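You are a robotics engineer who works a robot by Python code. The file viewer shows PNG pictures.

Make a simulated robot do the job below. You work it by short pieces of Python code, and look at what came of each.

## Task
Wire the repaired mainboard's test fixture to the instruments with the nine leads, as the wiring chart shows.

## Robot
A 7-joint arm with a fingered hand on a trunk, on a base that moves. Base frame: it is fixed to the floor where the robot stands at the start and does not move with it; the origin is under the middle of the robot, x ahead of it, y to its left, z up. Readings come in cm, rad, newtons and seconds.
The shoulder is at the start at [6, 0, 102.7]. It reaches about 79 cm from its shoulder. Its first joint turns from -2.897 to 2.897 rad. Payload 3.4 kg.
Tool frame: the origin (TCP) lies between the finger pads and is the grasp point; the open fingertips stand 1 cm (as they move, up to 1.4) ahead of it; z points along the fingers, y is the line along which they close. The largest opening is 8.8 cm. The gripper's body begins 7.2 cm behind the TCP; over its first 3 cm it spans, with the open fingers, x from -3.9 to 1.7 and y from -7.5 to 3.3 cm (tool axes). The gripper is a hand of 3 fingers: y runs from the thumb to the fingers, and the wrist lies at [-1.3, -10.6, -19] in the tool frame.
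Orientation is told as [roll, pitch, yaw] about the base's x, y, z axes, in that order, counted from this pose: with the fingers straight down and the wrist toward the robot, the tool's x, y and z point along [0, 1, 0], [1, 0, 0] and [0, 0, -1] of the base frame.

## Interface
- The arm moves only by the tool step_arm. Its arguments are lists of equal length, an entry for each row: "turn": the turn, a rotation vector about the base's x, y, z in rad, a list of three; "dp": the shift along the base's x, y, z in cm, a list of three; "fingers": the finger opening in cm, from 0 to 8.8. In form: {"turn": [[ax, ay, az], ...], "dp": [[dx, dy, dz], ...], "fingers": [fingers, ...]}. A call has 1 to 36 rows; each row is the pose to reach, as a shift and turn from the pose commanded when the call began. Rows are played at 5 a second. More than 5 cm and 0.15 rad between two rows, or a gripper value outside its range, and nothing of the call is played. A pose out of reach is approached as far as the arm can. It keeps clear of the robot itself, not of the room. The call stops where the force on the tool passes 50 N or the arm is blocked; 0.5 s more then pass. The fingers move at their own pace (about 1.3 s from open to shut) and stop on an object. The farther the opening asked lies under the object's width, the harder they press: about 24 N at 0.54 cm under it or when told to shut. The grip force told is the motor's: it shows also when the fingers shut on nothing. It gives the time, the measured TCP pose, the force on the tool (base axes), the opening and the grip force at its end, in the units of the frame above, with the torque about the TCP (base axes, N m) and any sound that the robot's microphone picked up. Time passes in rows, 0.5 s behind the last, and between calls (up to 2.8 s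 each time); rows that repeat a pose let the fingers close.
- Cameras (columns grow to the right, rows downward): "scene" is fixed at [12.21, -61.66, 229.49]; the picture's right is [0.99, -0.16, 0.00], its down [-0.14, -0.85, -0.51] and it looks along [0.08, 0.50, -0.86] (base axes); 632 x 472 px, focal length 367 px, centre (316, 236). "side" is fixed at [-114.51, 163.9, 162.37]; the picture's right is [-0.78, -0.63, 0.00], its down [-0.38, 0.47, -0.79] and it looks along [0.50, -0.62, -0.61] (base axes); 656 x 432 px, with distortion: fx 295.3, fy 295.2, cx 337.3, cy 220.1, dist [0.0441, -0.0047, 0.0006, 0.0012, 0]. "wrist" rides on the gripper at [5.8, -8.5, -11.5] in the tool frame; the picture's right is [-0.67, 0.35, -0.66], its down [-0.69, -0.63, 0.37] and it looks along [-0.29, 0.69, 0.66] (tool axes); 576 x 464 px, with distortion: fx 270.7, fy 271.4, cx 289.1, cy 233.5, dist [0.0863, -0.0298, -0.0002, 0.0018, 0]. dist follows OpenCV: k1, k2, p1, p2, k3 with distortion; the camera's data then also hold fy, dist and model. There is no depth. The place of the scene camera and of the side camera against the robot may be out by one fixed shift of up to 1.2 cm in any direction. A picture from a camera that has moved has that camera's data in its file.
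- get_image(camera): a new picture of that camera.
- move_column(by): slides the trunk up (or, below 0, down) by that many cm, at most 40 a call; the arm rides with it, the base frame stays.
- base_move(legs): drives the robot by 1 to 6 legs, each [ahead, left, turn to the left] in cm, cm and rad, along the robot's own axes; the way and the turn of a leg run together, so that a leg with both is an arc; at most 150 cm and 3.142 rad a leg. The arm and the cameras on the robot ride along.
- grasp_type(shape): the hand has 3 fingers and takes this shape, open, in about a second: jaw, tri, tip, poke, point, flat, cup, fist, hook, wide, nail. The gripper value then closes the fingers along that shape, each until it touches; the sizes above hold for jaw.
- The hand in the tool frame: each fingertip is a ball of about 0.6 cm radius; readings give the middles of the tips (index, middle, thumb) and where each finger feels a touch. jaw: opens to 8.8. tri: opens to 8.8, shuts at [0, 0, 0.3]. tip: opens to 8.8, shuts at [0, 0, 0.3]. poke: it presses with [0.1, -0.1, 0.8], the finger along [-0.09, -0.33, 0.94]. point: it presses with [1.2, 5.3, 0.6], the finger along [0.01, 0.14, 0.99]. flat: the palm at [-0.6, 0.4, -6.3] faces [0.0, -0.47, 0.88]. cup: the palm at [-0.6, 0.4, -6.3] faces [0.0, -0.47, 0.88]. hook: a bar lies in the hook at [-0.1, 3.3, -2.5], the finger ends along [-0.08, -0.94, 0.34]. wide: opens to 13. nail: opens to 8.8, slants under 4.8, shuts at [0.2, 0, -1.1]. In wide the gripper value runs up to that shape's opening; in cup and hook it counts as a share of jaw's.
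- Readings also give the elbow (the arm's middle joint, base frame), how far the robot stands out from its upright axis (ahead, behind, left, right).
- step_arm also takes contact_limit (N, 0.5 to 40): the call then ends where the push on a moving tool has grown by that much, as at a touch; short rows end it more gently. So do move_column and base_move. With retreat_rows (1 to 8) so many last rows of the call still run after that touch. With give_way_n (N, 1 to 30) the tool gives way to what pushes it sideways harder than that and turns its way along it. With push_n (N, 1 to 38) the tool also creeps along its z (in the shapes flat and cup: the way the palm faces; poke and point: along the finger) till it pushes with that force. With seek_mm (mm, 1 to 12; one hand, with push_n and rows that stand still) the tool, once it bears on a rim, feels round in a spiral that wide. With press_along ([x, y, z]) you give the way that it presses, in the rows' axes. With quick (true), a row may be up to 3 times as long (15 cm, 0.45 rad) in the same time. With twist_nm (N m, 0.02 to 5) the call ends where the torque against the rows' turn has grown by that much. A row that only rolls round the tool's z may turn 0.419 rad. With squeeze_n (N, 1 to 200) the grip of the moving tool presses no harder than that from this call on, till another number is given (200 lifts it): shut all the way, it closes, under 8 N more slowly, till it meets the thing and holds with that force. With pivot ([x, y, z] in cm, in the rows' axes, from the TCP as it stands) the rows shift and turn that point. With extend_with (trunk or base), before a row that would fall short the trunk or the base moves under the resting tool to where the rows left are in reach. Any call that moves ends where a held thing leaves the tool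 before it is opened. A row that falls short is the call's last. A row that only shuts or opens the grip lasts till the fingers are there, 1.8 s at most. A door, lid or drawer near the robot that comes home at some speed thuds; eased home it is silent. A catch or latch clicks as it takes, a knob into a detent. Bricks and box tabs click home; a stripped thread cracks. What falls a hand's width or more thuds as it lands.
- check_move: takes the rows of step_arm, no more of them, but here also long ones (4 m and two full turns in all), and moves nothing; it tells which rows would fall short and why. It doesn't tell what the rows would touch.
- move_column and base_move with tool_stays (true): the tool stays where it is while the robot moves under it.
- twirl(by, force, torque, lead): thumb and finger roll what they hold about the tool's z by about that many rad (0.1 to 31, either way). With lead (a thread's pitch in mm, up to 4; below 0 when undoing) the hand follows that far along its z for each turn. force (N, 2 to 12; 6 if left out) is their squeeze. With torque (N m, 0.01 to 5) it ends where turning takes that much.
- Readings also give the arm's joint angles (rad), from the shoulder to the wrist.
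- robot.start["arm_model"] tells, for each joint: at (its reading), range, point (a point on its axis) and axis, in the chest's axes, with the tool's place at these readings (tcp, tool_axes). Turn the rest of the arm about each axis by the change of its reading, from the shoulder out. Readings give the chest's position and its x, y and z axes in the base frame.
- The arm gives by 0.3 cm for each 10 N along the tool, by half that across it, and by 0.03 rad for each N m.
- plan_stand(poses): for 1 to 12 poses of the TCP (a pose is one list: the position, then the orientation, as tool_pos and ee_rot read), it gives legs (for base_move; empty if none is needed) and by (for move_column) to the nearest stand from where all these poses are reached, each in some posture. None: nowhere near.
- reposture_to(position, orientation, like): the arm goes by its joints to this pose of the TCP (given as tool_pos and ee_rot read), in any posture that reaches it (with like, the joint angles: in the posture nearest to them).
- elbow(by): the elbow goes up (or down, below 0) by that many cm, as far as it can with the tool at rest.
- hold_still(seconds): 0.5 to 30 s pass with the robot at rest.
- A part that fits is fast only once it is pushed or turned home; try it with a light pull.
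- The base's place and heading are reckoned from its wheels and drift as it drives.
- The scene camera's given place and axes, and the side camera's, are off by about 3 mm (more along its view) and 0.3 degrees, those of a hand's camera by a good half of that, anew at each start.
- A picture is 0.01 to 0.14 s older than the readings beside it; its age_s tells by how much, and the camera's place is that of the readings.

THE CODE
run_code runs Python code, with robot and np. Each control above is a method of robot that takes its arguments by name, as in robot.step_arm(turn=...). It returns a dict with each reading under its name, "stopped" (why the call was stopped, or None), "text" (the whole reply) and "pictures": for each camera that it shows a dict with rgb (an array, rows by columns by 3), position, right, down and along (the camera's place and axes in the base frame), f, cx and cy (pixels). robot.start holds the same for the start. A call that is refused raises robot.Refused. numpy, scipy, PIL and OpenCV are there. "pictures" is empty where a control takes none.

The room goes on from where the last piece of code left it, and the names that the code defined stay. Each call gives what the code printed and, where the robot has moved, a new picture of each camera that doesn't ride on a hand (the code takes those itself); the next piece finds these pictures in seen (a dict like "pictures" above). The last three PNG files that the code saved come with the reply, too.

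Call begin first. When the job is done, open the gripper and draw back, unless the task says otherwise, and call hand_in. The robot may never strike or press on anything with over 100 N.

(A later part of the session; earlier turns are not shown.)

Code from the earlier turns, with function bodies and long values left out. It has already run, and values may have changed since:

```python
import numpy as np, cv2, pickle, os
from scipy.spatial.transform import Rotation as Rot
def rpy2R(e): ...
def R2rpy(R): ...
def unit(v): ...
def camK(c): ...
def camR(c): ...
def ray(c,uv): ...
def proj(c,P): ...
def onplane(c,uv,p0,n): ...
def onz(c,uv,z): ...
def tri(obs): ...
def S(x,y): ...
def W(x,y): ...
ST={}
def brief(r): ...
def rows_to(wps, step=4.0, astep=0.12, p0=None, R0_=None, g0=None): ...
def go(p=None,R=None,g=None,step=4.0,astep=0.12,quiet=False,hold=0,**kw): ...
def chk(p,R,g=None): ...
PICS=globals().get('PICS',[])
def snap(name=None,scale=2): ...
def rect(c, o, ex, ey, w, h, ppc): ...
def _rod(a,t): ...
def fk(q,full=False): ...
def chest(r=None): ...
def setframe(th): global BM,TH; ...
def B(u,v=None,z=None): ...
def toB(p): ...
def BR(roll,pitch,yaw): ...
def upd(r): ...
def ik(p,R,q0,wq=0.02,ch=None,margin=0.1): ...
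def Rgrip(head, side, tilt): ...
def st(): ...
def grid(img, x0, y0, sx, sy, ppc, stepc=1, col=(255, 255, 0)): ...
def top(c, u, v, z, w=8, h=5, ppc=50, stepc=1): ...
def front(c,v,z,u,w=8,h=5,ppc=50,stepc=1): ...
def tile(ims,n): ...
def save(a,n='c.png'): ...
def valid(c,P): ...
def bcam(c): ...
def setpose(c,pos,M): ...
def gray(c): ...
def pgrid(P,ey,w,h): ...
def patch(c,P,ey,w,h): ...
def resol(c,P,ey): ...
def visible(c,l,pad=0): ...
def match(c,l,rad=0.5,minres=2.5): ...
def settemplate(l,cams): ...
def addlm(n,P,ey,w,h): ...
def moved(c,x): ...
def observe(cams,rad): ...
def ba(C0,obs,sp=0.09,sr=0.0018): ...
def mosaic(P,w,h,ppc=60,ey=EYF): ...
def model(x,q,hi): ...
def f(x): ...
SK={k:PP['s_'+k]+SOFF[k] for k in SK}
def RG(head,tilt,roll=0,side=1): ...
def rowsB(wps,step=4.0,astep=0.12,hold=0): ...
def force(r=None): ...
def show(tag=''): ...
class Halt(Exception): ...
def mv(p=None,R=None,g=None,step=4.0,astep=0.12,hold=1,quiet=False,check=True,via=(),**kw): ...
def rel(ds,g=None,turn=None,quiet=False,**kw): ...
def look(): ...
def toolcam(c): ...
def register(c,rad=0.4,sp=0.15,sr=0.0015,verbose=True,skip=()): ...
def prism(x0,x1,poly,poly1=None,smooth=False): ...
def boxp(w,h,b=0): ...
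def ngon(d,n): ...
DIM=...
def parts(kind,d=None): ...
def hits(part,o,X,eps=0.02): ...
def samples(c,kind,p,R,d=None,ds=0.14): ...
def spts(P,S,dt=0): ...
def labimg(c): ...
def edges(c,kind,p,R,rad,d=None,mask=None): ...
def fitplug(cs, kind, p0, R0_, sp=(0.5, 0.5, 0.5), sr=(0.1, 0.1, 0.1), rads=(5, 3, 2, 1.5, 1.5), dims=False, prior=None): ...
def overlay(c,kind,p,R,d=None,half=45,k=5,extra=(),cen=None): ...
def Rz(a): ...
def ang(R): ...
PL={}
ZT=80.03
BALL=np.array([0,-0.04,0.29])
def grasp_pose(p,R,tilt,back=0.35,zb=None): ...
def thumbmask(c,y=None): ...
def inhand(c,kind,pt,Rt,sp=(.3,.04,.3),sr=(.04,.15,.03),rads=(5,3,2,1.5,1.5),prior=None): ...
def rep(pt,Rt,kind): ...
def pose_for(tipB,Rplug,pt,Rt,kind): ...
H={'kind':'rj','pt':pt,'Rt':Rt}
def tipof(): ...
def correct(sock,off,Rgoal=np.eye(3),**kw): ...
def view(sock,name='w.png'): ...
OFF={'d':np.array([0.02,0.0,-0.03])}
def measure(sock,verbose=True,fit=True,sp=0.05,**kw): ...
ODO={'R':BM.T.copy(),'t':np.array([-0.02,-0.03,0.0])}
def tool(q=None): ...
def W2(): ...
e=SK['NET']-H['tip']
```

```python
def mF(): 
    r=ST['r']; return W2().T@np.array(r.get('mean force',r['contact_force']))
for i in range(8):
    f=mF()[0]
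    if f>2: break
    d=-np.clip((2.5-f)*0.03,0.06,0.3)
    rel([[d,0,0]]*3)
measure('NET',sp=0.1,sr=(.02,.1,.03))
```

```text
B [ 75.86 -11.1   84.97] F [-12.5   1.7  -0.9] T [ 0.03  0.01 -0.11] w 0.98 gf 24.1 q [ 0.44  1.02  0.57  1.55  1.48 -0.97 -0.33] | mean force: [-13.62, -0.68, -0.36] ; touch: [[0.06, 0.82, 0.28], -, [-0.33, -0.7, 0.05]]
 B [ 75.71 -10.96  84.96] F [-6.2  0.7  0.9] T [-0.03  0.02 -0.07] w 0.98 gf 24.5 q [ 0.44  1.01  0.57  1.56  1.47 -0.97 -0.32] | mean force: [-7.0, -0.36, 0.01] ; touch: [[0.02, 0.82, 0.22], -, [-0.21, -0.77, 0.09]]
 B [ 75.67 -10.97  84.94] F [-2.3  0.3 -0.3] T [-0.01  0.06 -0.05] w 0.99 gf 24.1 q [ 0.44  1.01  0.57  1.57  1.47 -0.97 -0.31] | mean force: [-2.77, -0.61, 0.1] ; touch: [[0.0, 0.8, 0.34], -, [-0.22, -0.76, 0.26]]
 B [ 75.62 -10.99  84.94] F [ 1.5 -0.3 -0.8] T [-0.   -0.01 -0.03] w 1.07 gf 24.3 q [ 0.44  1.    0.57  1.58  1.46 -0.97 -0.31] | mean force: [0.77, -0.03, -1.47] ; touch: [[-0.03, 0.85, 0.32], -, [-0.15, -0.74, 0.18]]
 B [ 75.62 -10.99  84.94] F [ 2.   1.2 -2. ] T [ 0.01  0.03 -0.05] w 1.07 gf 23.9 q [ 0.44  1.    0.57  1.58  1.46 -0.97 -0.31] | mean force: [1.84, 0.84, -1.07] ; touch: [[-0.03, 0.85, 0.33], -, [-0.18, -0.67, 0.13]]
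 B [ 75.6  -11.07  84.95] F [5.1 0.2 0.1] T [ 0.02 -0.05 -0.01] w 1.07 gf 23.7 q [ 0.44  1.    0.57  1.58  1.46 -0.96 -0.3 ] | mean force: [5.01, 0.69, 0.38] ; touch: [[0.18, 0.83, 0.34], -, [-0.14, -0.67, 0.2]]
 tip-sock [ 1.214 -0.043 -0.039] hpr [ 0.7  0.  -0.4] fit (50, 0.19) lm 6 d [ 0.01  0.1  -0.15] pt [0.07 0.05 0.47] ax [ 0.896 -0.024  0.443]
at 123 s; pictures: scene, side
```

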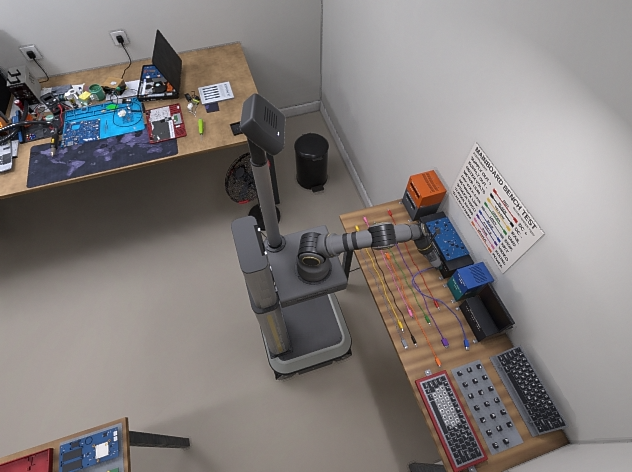

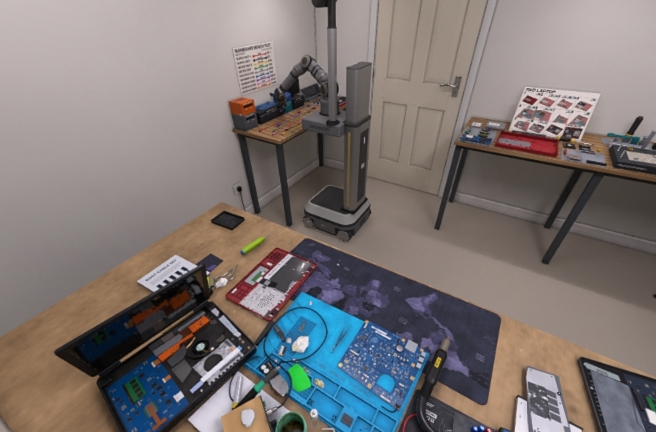

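```python
rel([[0.15,0,0],[0.3,0,0],[0.3,0,0]])
rel([[0,0,0],[-0.1,0,0],[-0.1,0,0],[-0.1,0,0]],g=2.0)
rel([[-0.3,0,0.6],[-0.8,0,1.6],[-2,0,3.5],[-4,0,5]],contact_limit=6)
mv([64,-18,90],RG(0.6,0.55),hold=2)
c=look(); c1,x,n=register(c)
ps=SK['NET']-[DIM['rj'][0]/2,0,0]
p,R,d,q=fitplug([c1],'rj',ps,np.eye(3),sp=(.3,.03,.03),sr=(.02,.03,.03),rads=(3,2,1.5)); print(p-ps,np.degrees(ang(R)),q)
save(np.hstack([overlay(c1,'rj',p,R,half=46,k=7),cv2.resize(c['rgb'],(800,644))]),'w.png')
```

```text
B [ 75.7  -11.06  84.86] F [ 0.6 -0.5 -0.2] T [-0.01 -0.01 -0.08] w 1.07 gf 24.0 q [ 0.44  1.01  0.57  1.57  1.47 -0.97 -0.31] | touch: [[0.08, 0.65, 0.31], -, [-0.25, -0.68, 0.07]]
 B [ 75.7  -11.03  84.82] F [ 0.1 -0.8 -0.1] T [-0.03  0.03  0.  ] w 1.94 gf 0.1 q [ 0.44  1.01  0.57  1.57  1.46 -0.96 -0.31] | mean force: [0.03, 0.1, -0.04]
 B [ 71.81 -11.13  89.95] F [ 0.8  0.4 -0.1] T [-0.03  0.01 -0.02] w 1.94 gf 0.0 q [ 0.53  0.77  0.62  1.82  1.53 -0.95 -0.29] | 
 B [ 63.77 -17.85  90.04] F [0.2 0.1 0.1] T [ 0.01  0.01 -0.01] w 1.94 gf 0.0 q [ 1.2   0.61  0.72  2.25  0.29 -0.4   0.1 ] | mean force: [-0.13, 0.77, 0.78]
register n 26 med px 0.07 d [-0.083  0.041 -0.166] mrad [ 0.9 -0.1  1. ] sd [0.011 0.011 0.017]
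[-0.009 -0.038  0.006] [ 1.535 -1.334  0.387] (93, 0.21)
at 131 s; pictures: scene, side, w.png
```

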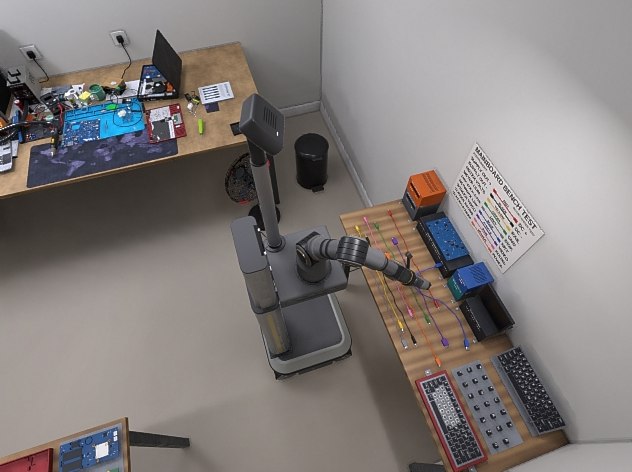

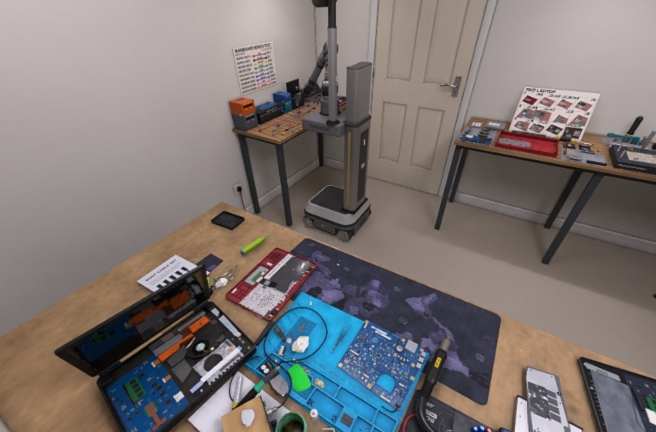

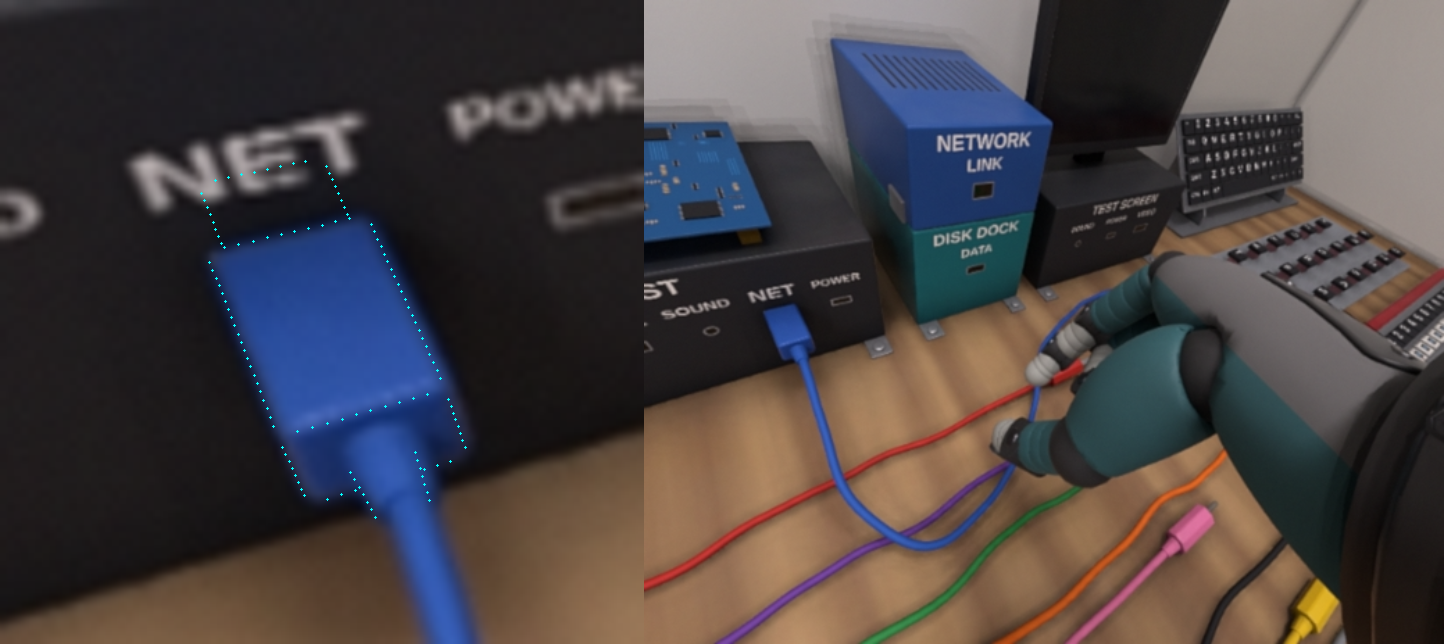

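```python
def anchor(c1,c):
    # shift the odometry frame part way toward what the picture says
    ODO['t']=ODO['t']+0.3*(c1['TP']-c['TP'])
def touch(): return ST['r'].get('touch')
Rg=RG(0,0.5); S_=SK['NET']
for side in (-1,1):
    base=np.array([77.3-1.9,S_[1]+side*4.2,0])
    mv(base+[-4,0,91],Rg,g=1.0,quiet=True)
    for dz in (0.0,0.3,0.6):
        pb=base+[0,0,S_[2]+0.575-dz]
        mv(pb-Rg@BALL,Rg,hold=1,quiet=True,step=2,contact_limit=4)
        r=rel([[0,-side*0.15*i,0] for i in range(1,15)],contact_limit=1.5,quiet=True)
        c=look(); c1,x,n=register(c,verbose=False,sp=0.07)
        b=c1['TP']+c1['TR']@BALL
        print('side',side,'ball below top',round(S_[2]+.575-b[2],2),'room from TCP',round(abs(b[1]-S_[1])-.725,2),'F',force().round(1),touch(),c['tips'],n,r['stopped'])
        rel([[0,side*0.8,0]],quiet=True)
    mv(base+[-4,0,91],Rg,quiet=True)
```

```text
side -1 ball below top 0.1 room from TCP 1.75 F [ 0.1 -1.5  0.1] [None, None, [-0.02, -1.87, 0.15]] [[0.0, 1.13, 0.34], [-0.72, -0.32, -4.03], [0.02, -1.11, 0.22]] 9 stopped in row 14: the force on the tool changed by as much as was asked; the commanded pose now lies on the row's line, as far along as the tool got
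side -1 ball below top 0.44 room from TCP 1.87 F [-0.7 -2.   1.2] [None, None, [-0.1, -1.99, -0.28]] [[0.0, 1.13, 0.34], [-0.72, -0.32, -4.03], [-0.04, -1.14, 0.22]] 8 stopped in row 13: the force on the tool changed by as much as was asked; the commanded pose now lies on the row's line, as far along as the tool got
side -1 ball below top 0.59 room from TCP 1.98 F [-0.3 -1.1  0.5] [None, None, [-0.13, -2.06, -0.38]] [[0.0, 1.13, 0.34], [-0.72, -0.32, -4.03], [0.05, -1.03, 0.29]] 10 stopped in row 12: the force on the tool changed by as much as was asked; the commanded pose now lies on the row's line, as far along as the tool got
side 1 ball below top 0.06 room from TCP 1.72 F [-0.   1.2  2. ] [[-0.06, 1.82, 0.12], None, None] [[0.0, 0.97, 0.4], [-0.72, -0.32, -4.03], [-0.05, -1.25, 0.34]] 12 stopped in row 14: the force on the tool changed by as much as was asked; the commanded pose now lies on the row's line, as far along as the tool got
side 1 ball below top 0.38 room from TCP 1.9 F [-0.4  2.   1.5] [[0.02, 2.03, -0.14], None, None] [[0.05, 0.94, 0.32], [-0.72, -0.32, -4.03], [-0.05, -1.25, 0.34]] 11 stopped in row 14: the force on the tool changed by as much as was asked; the commanded pose now lies on the row's line, as far along as the tool got
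side 1 ball below top 0.54 room from TCP 2.06 F [-0.2  1.   1. ] [[-0.06, 2.1, -0.53], None, None] [[0.09, 0.97, 0.34], [-0.72, -0.32, -4.03], [-0.05, -1.25, 0.34]] 13 stopped in row 14: the force on the tool changed by as much as was asked; the commanded pose now lies on the row's line, as far along as the tool got
at 171 s; pictures: scene, side
```

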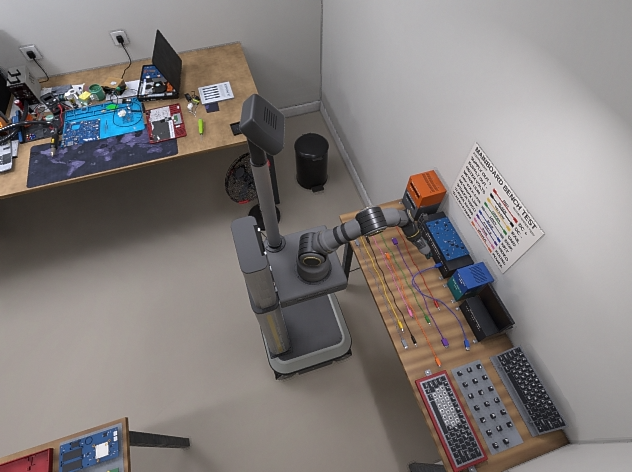

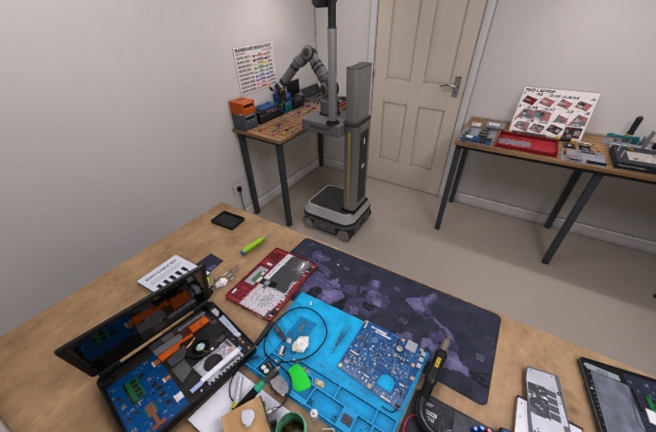

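```python
lib8=r'''
def grasp_pose(p,R,tilt,back=0.4,zb=None,side=1):
    h=ang(R)[0]; Rg=RG(h,tilt,0,side); a=R[:,0]
    cpt=p-a*back; cpt[2]=max(cpt[2]+0.05,ZT+0.62) if zb is None else zb
    return cpt-Rg@BALL,Rg
def relpose(p,R,p0=None,R0_=None):
    if p0 is None: p0,R0_=tool()
    return np.array(p)-p0,Rot.from_matrix(R@R0_.T).as_rotvec()
def sight(kind,p,R,rads=(8,5,3,2,1.5),sp=(.5,.5,.03),sr=(.02,.02,.1),name='w.png'):
    c=look(); c['pmask']=thumbmask(c)
    if H.get('side',1)<0: c['pmask']=c['pmask']&indexmask(c)
    p,R,d,q=fitplug([c],kind,np.array(p,float),R,sp=sp,sr=sr,rads=rads)
    print(' plug',p.round(2),'hpr',np.degrees(ang(R)).round(1),q)
    H.update(kind=kind,p=p,R=R,c=c)
    if name: save(np.hstack([overlay(c,kind,p,R,half=55),cv2.resize(c['rgb'],(683,550))]),name)
def indexmask(c):
    tc=toolcam(c); y=c['tips'][0][1]; m=np.ones((464,576),np.uint8)
    a=proj(tc,[0,y,0.3]); pts=[a,a+[20,-24],a+[46,-44],a+[80,-60]]
    cv2.polylines(m,[np.round(pts).astype(np.int32)],False,0,28); return m
def hover(kind,p,R,tilt=0.5,side=1,via=(),up=3.0,gap=0.85,**kw):
    H.update(tilt=tilt,side=side); g=DIM[kind][1]+gap
    pg,Rg=grasp_pose(np.array(p,float),R,tilt,side=side); a=R[:,0]*[1,1,0]
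    off=(-1.6*a if side>0 else -4.0*a)+[0,0,up]
    mv(pg+off,Rg,g=g,hold=2,via=list(via)+[(pg+off+[0,0,3],Rg)],step=3.5)
    sight(kind,p,R,**kw)
def grab(back=0.4,lift=True,sq=15,zb=None,extra=0.1):
    kind=H['kind']; p,R=H['p'],H['R']; side=H['side']
    pg,Rg=grasp_pose(p,R,H['tilt'],back,zb,side); d,tv=relpose(pg,Rg,H['c']['TP'],H['c']['TR'])
    up=np.array([0,0,1.]); top_=d+up*1.6
    n=int(max(2,np.ceil(np.linalg.norm(top_)/1.5),np.ceil(np.linalg.norm(tv)/0.08)))
    ds=[top_*i/n for i in range(1,n+1)]+[top_]; ts=[tv*i/n for i in range(1,n+1)]+[tv]
    rel(ds,turn=ts,quiet=True)
    r=rel([[0,0,-z] for z in (0.4,0.8,1.0,1.15,1.3,1.4,1.5,1.6,1.6+extra,1.6+extra)],contact_limit=2.5)
    if r['stopped'] and tool()[0][2]>pg[2]+0.4: raise Halt('early touch')
    H['c_open']=look()
    rel([[0,0,0]]*4,g=0.0,squeeze_n=sq)
    c=look(); pt=c['TR'].T@(p-c['TP']); Rt=c['TR'].T@R
    if side>0:
        pt,Rt,q=inhand(c,kind,pt,Rt,sp=(.3,.3,.05),sr=(.03,.03,.1)); rep(pt,Rt,kind); print(q)
    H['pt'],H['Rt']=pt,Rt; o1=overlay(toolcam(c),kind,pt,Rt,half=55)
    if not lift: save(np.hstack([o1,cv2.resize(c['rgb'],(683,550))]),'w.png'); return
    rel([[0,0,0],[0,0,0.4],[0,0,1.0],[0,0,2],[0,0,3],[0,0,3],[0,0,3]],squeeze_n=30); c=look()
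    if side>0:
        pt,Rt,q=inhand(c,kind,pt,Rt,sp=(.3,.03,.3),sr=(.04,.15,.015)); rep(pt,Rt,kind); print(q)
    H['pt'],H['Rt']=pt,Rt
    save(np.hstack([o1,overlay(toolcam(c),kind,pt,Rt,half=55),cv2.resize(c['rgb'],(683,550))]),'w.png')
'''
open('lib8.py','w').write(lib8); exec(lib8)
p,R,_=PL['red']
hover('ban',p,R,via=[(np.array([66,10,92.]),RG(0.9,0.5))])
```

```text
B [68.61 21.21 83.78] F [ 0.3  0.8 -0.7] T [-0.01  0.   -0.04] w 2.0 gf 0.0 q [ 0.32  0.98  0.7   1.88  0.37 -0.3  -0.32] | mean force: [0.19, 0.35, -0.57]
 plug [68.51 23.24 80.64] hpr [89.6 -0.5  0. ] (64, 0.2)
at 175 s; pictures: scene, side, w.png
```

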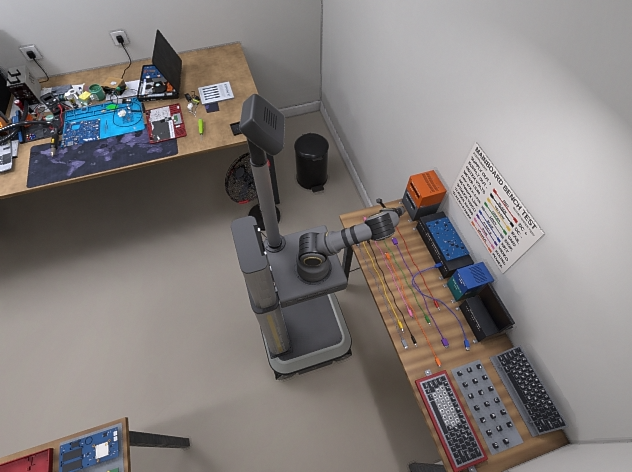

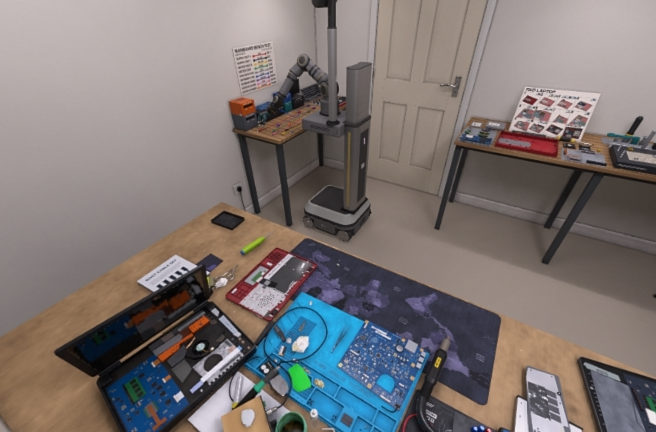

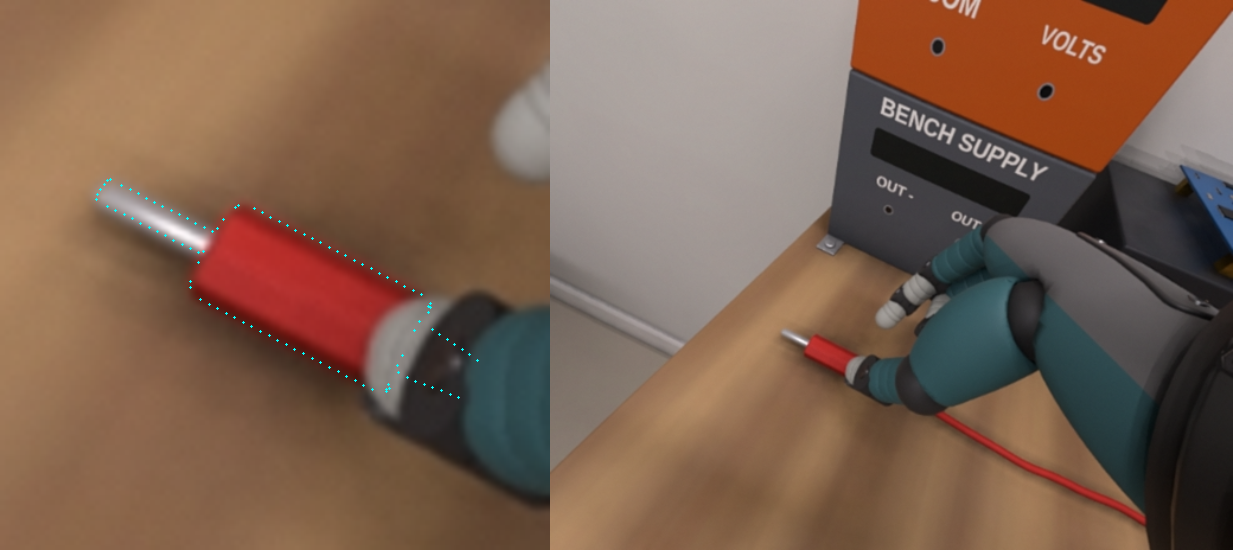

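```python
H['tilt']=0.6; H['R']=Rz(np.radians(90.2))
grab()
```

```text
B [68.57 22.57 81.04] F [-0.6  0.7  1.7] T [0.01 0.03 0.  ] w 2.11 gf 0.0 q [ 0.42  1.21  0.81  1.83  0.22 -0.36 -0.34] | touch: [-, -, [-0.39, -1.79, 1.09]] ; stopped in row 10: the force on the tool changed by as much as was asked; the commanded pose now lies on the row's line, as far along as the tool got
 B [68.58 22.58 81.  ] F [-0.1 -1.1  1.5] T [-0.02  0.03  0.01] w 1.03 gf 6.4 q [ 0.42  1.21  0.81  1.83  0.22 -0.36 -0.34] | mean force: [-0.48, -0.17, 1.76] ; touch: [[0.1, 0.75, 0.38], -, [-0.06, -0.7, 0.39]]
 in tool [0.248 0.062 0.61 ] axis [0.825 0.005 0.565] | bench tip [68.617 26.151 80.641] head/pitch/roll deg [90.3 -0.1 -0.1]
(55, 0.26)
 B [68.59 22.71 83.99] F [ 0.2 -0.2 -1.3] T [ 0.01 -0.01  0.  ] w 0.98 gf 10.9 q [ 0.42  1.09  0.82  1.87  0.28 -0.33 -0.32] | mean force: [-0.15, -0.18, -0.01] ; touch: [[0.09, 0.66, 0.24], -, [-0.01, -0.59, 0.3]]
 in tool [0.194 0.06  0.643] axis [0.826 0.004 0.564] | bench tip [68.623 26.255 83.577] head/pitch/roll deg [90.3 -0.1 -0.4]
(55, 0.21)
at 182 s; pictures: scene, side, w.png
```

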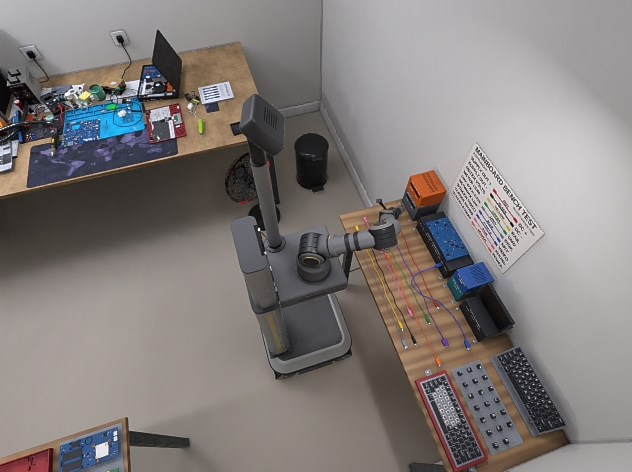

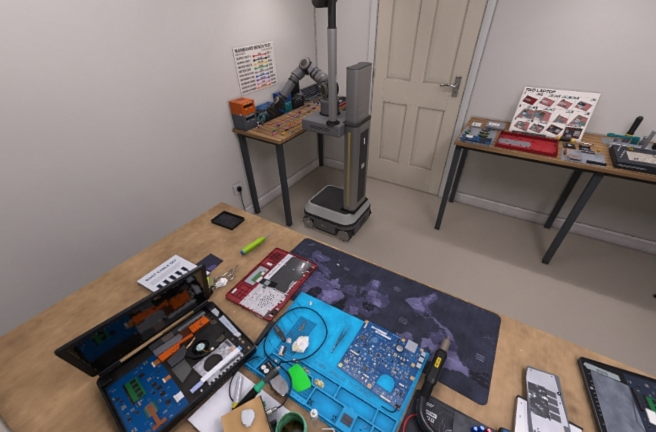

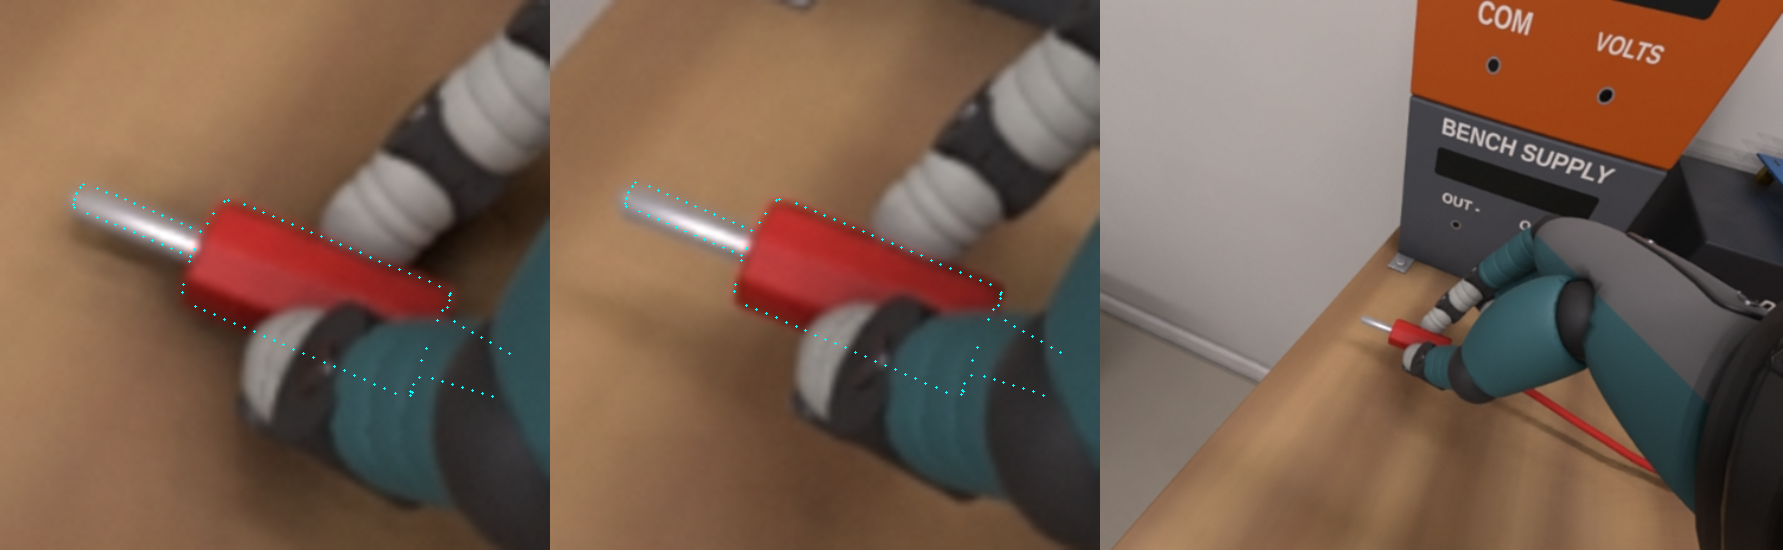

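```python
DIM['ban'][4]=DIM['ban'][5]=0.36
def carry(sock,via=(),off=(-3,0,0.5),roll=0.0):
    Rp=Rot.from_euler('x',roll).as_matrix()
    if H['kind'] in('ban','jack'):
        # round plug: its own roll is free
        a=H['Rt'][:,0]; y=unit(np.array([0,-1.,0])-a*(-a[1])); Rt=np.array([a,y,np.cross(a,y)]).T
    else: Rt=H['Rt']
    Ra=Rp@Rt.T; pa=SK[sock]+np.array(off)-Ra@tipof()
    mv(pa,Ra,via=via,step=2.5,astep=0.09,hold=2)
def align(sock,gaps=(1.3,0.45)):
    measure(sock,sp=0.12)
    for g in gaps:
        correct(sock,[-g,0,0]); measure(sock,sp=0.12)
    view(sock)
rel([[0,0,0]]*3,squeeze_n=200)
carry('OUT+',via=[(np.array([68,20,85.5]),RG(0.8,0.6))])
align('OUT+')
```

```text
B [68.59 22.69 83.99] F [ 0.2 -0.1 -0.8] T [ 0.06 -0.02 -0.03] w 0.88 gf 10.2 q [ 0.43  1.09  0.82  1.87  0.28 -0.33 -0.32] | mean force: [0.1, -0.27, -0.16] ; touch: [[0.1, 0.68, 0.44], -, [0.06, -0.66, 0.27]]
 B [70.74 19.65 85.45] F [ 0.2 -0.1  0.2] T [0.01 0.01 0.03] w 0.89 gf 11.0 q [-0.12  1.29  0.89  1.35  1.39 -1.57  0.06] | mean force: [0.31, -0.69, -0.07] ; touch: [[-0.05, 0.77, 0.43], -, [0.0, -0.65, 0.41]]
 tip-sock [-3.007  0.146  0.056] hpr [-0.   3.9 -0.5] fit (52, 0.28) lm 25 d [-0.01  0.16 -0.14] pt [0.11 0.06 0.81] ax [0.786 0.004 0.618]
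 tip-sock [-1.193 -0.069  0.35 ] hpr [ 0.1 -7.1 -0.7] fit (57, 0.24) lm 21 d [ 0.07  0.15 -0.18] pt [0.13 0.06 0.91] ax [0.856 0.004 0.516]
 tip-sock [-0.498 -0.016  0.026] hpr [ 0.1 -0.7 -0.6] fit (50, 0.14) lm 18 d [ 0.09  0.18 -0.03] pt [0.12 0.06 0.93] ax [0.862 0.003 0.506]
at 190 s; pictures: scene, side, w.png
```

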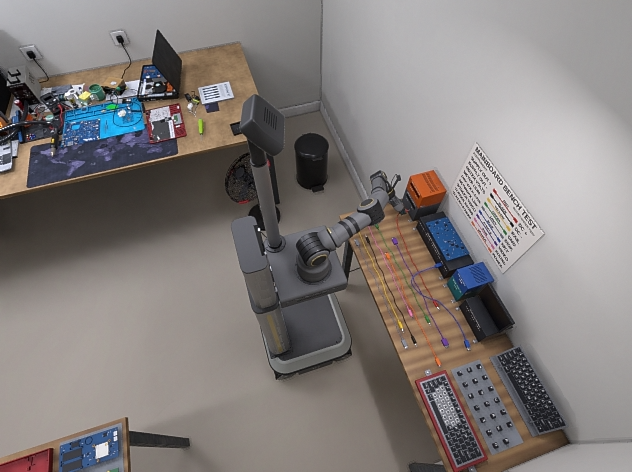

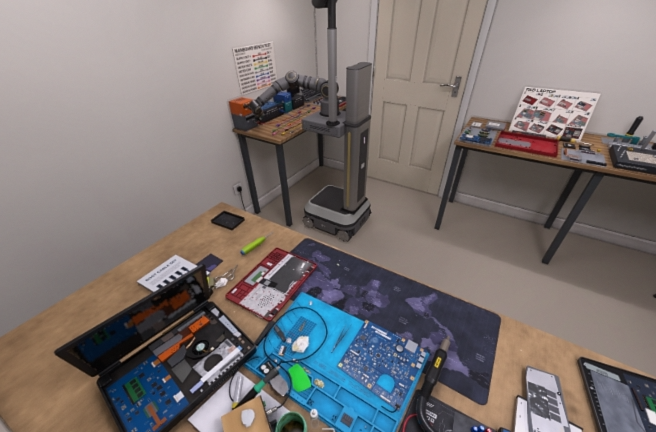

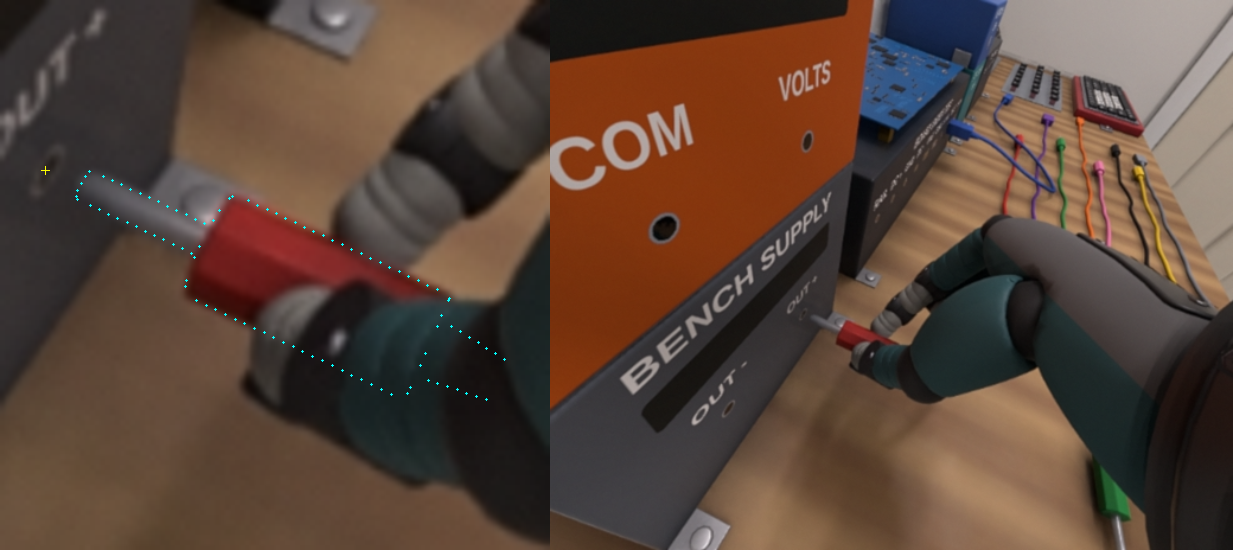

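```python
show(); print(ST['r']['fingertips'])
ims=[]
for c in PICS[-5:]:
    print(c['tips'],c['w'])
    ims.append(cv2.resize(c['rgb'][240:340,205:315],None,fx=5,fy=5,interpolation=cv2.INTER_CUBIC))
save(tile(ims,3))
```

```text
B [73.1  19.47 85.2 ] F [-0.4 -0.5  0. ] T [ 0.01 -0.03  0.02] w 0.96 gf 10.9 q [-0.15  1.34  0.89  1.18  1.41 -1.55 -0.09] | mean force: [0.4, -0.17, 0.0] ; touch: [[0.08, 0.65, 0.38], -, [0.11, -0.56, 0.38]]
[[0.12, 0.91, 0.23], [-0.7, -0.23, -4.85], [0.22, -0.99, 0.22]]
[[0.08, 1.1, 0.39], [-0.61, -0.36, -4.57], [0.17, -0.99, 0.18]] 1.03
[[0.12, 1.01, 0.32], [-0.7, -0.23, -4.85], [0.02, -1.01, 0.19]] 0.98
[[0.12, 1.01, 0.32], [-0.7, -0.23, -4.85], [0.14, -0.88, 0.18]] 0.89
[[0.12, 0.91, 0.23], [-0.7, -0.23, -4.85], [0.22, -0.99, 0.22]] 0.95
[[0.12, 0.91, 0.23], [-0.7, -0.23, -4.85], [0.22, -0.99, 0.22]] 0.96
at 190 s; pictures: c.png
```

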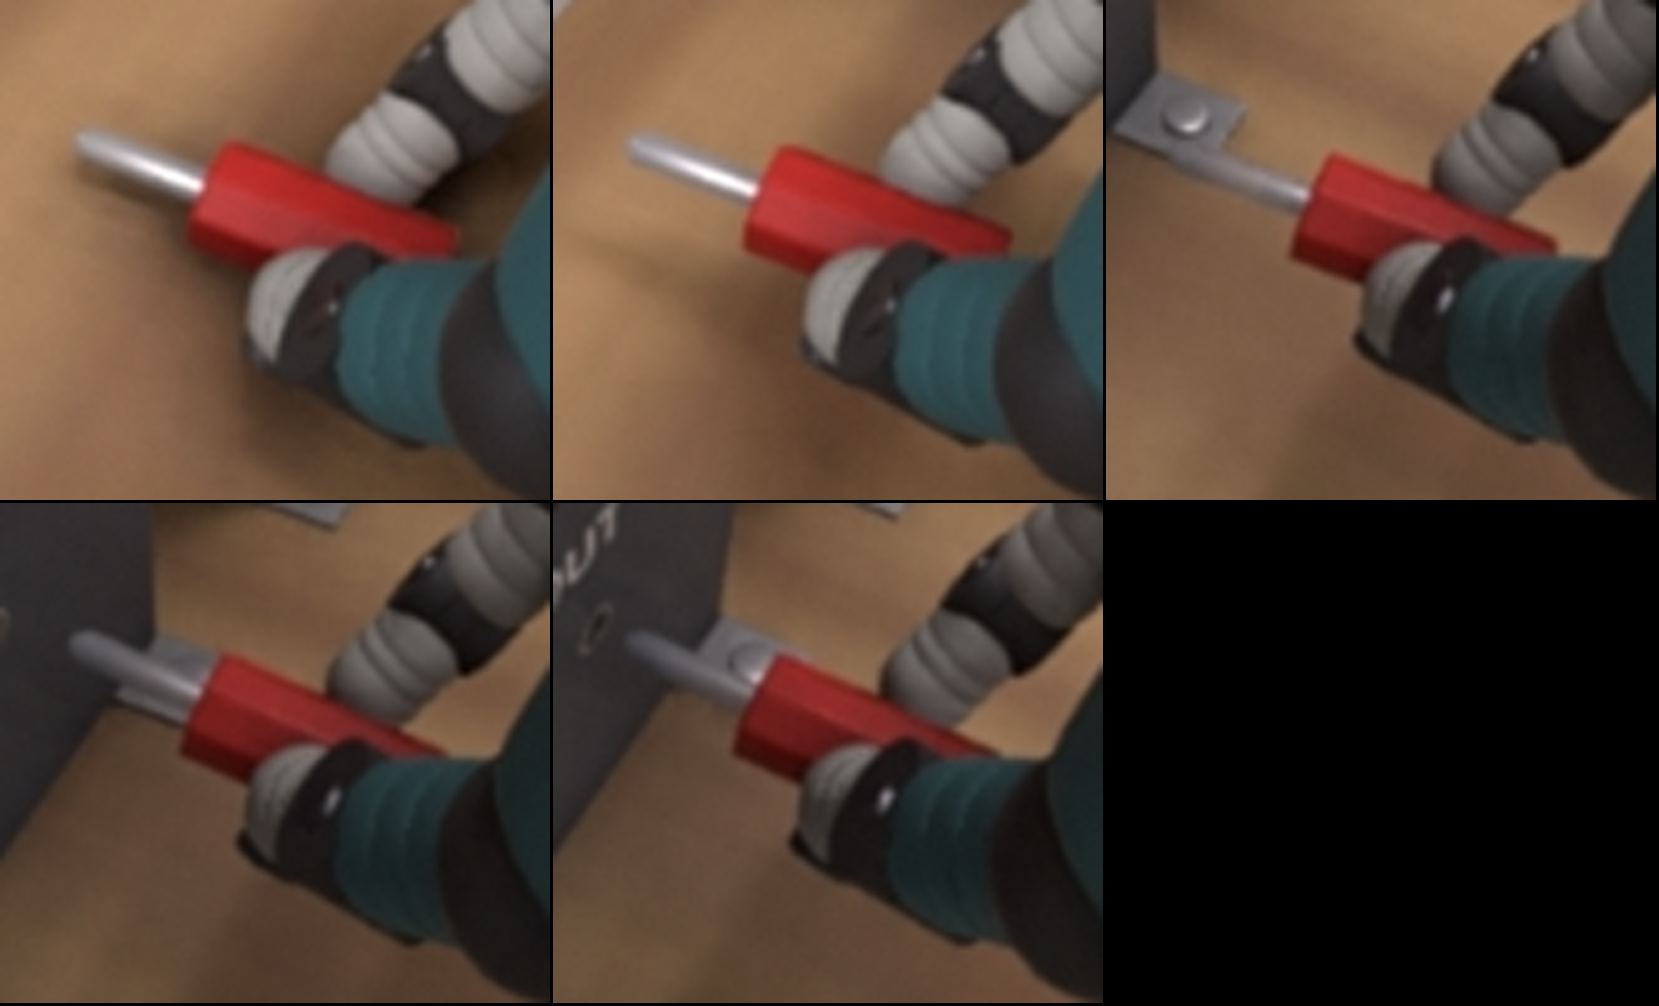

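```python
e=SK['OUT+']-H['tip']
rel([[0.15*i,e[1],e[2]] for i in range(1,10)],contact_limit=3.5,squeeze_n=20)
measure('OUT+',sp=0.12,sr=(.02,.1,.02)); view('OUT+')
```

```text
B [74.35 19.39 85.27] F [-0.1 -0.7  2.7] T [-0.02 -0.02  0.  ] w 0.67 gf 5.2 q [-0.17  1.36  0.88  1.11  1.41 -1.54 -0.14] | stopped in row 9: the force on the tool changed by as much as was asked; the commanded pose now lies on the row's line, as far along as the tool got
 tip-sock [ 0.59  -0.048  0.16 ] hpr [-0.2 -1.  -0.6] fit (30, 0.35) lm 16 d [ 0.    0.24 -0.03] pt [0.09 0.06 0.85] ax [0.864 0.008 0.503]
at 192 s; pictures: scene, side, w.png
```

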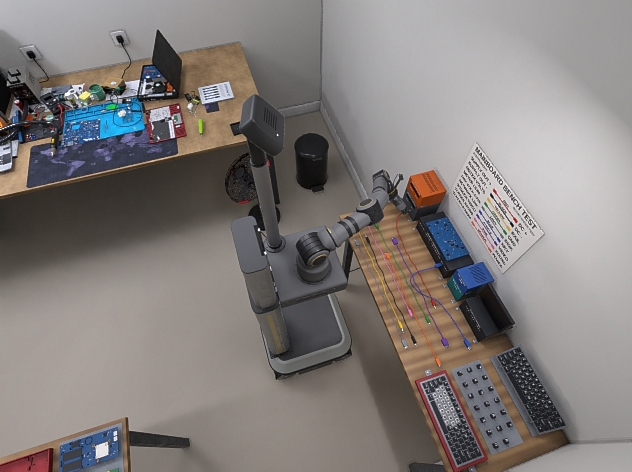

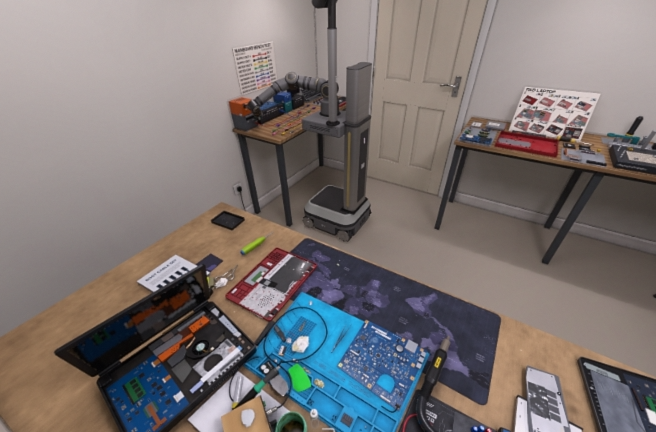

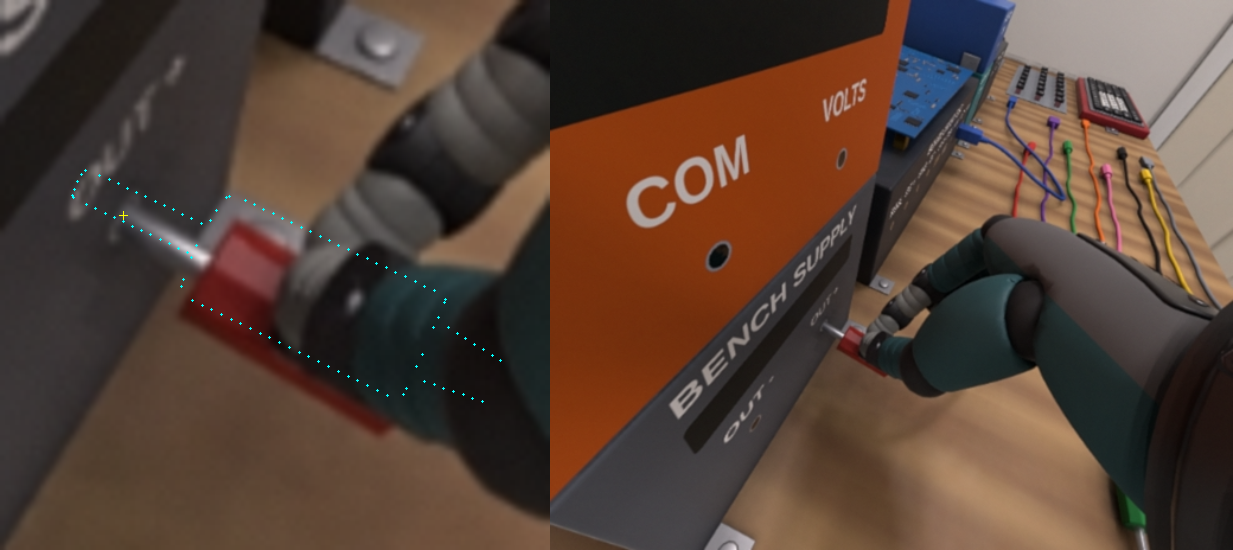

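```python
def fit_in_socket(c1,sock,kind,depth,pitch,head=0,rads=(6,4,3,2,1.5),sd=0.03):
    R=Rot.from_euler('ZYX',[head,pitch,0]).as_matrix(); L=DIM[kind][0]/2+DIM[kind][3]
    p=SK[sock]+R[:,0]*(depth-L)
    def prior(p,R):
        t=(77.3-p[0])/R[0,0]; return ((p+R[:,0]*t)-SK[sock])[1:]/sd
    p,R,d,q=fitplug([c1],kind,p,R,sp=(.5,.5,.5),sr=(.02,.2,.2),rads=rads,prior=prior)
    print(' depth',round((p+R[:,0]*L)[0]-77.3,2),'p',p.round(2),'hpr',np.degrees(ang(R)).round(1),q)
    return p,R
c=look(); c1,x,n=register(c); c1['pmask']=thumbmask(c1,-0.4); print(c['tips'],c1['TP'])
ims=[]
for pit,hd in ((-0.3,0),(-0.15,-0.1)):
    p,R=fit_in_socket(c1,'OUT+','ban',0.25,pit,hd); ims.append(overlay(c1,'ban',p,R,half=55))
save(np.hstack(ims),'w.png')
```

```text
register n 15 med px 0.11 d [ 0.     0.241 -0.031] mrad [-0.4  1.3 -1.1] sd [0.005 0.004 0.004]
[[0.14, 0.35, 0.09], [-0.7, -0.23, -4.85], [0.09, -0.4, 0.09]] [74.346 19.63  85.239]
 depth 0.51 p [74.84 19.61 83.94] hpr [  0.4 -11.4  -0.2] (49, 0.17)
 depth 0.48 p [74.77 19.73 84.13] hpr [-2.3 -6.9 -0.5] (35, 0.11)
at 192 s; pictures: w.png
```

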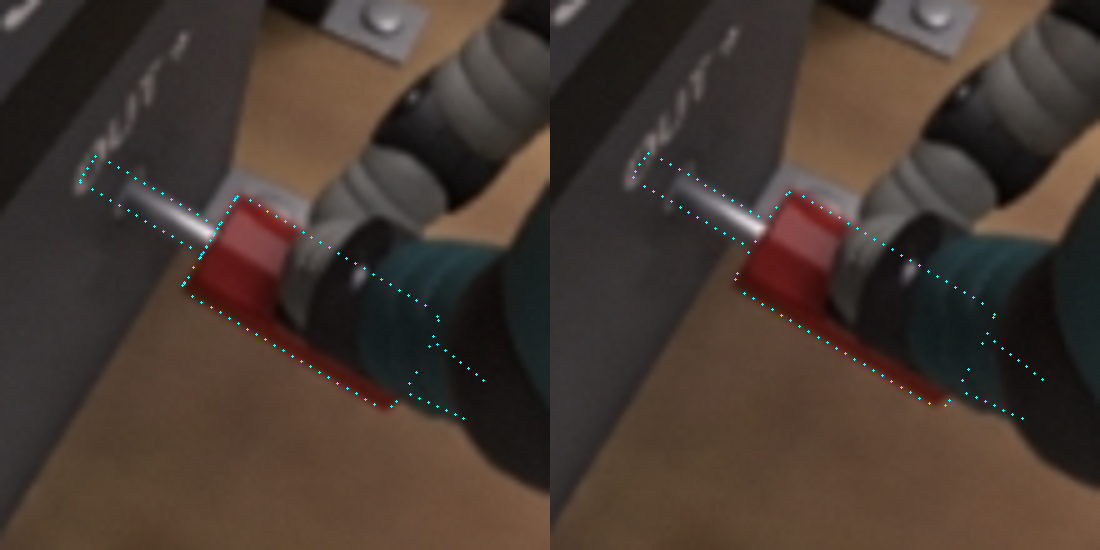

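```python
rel([[0,0,0]]*3,g=2.2)
c=look(); c1,x,n=register(c); c1['pmask']=thumbmask(c1); print(c['tips'],c1['TP'])
p,R=fit_in_socket(c1,'OUT+','ban',0.5,-0.1,0)
save(np.hstack([overlay(c1,'ban',p,R,half=55),cv2.resize(c['rgb'],(683,550))]),'w.png')
```

```text
B [74.35 19.51 85.2 ] F [ 0.6 -0.8 -0.4] T [-0.01 -0.01  0.  ] w 2.28 gf 0.1 q [-0.17  1.36  0.88  1.11  1.41 -1.54 -0.14] | mean force: [-0.15, -0.35, 0.63]
register n 15 med px 0.13 d [ 0.005  0.151 -0.089] mrad [-0.3  0.6 -0.9] sd [0.005 0.004 0.004]
[[-0.04, 1.63, 0.32], [-0.72, -0.31, -3.99], [0.14, -1.82, 0.23]] [74.359 19.66  85.111]
 depth 0.43 p [74.71 19.57 84.37] hpr [ 1.1 -1.6 -0.2] (48, 0.12)
at 194 s; pictures: scene, side, w.png
```

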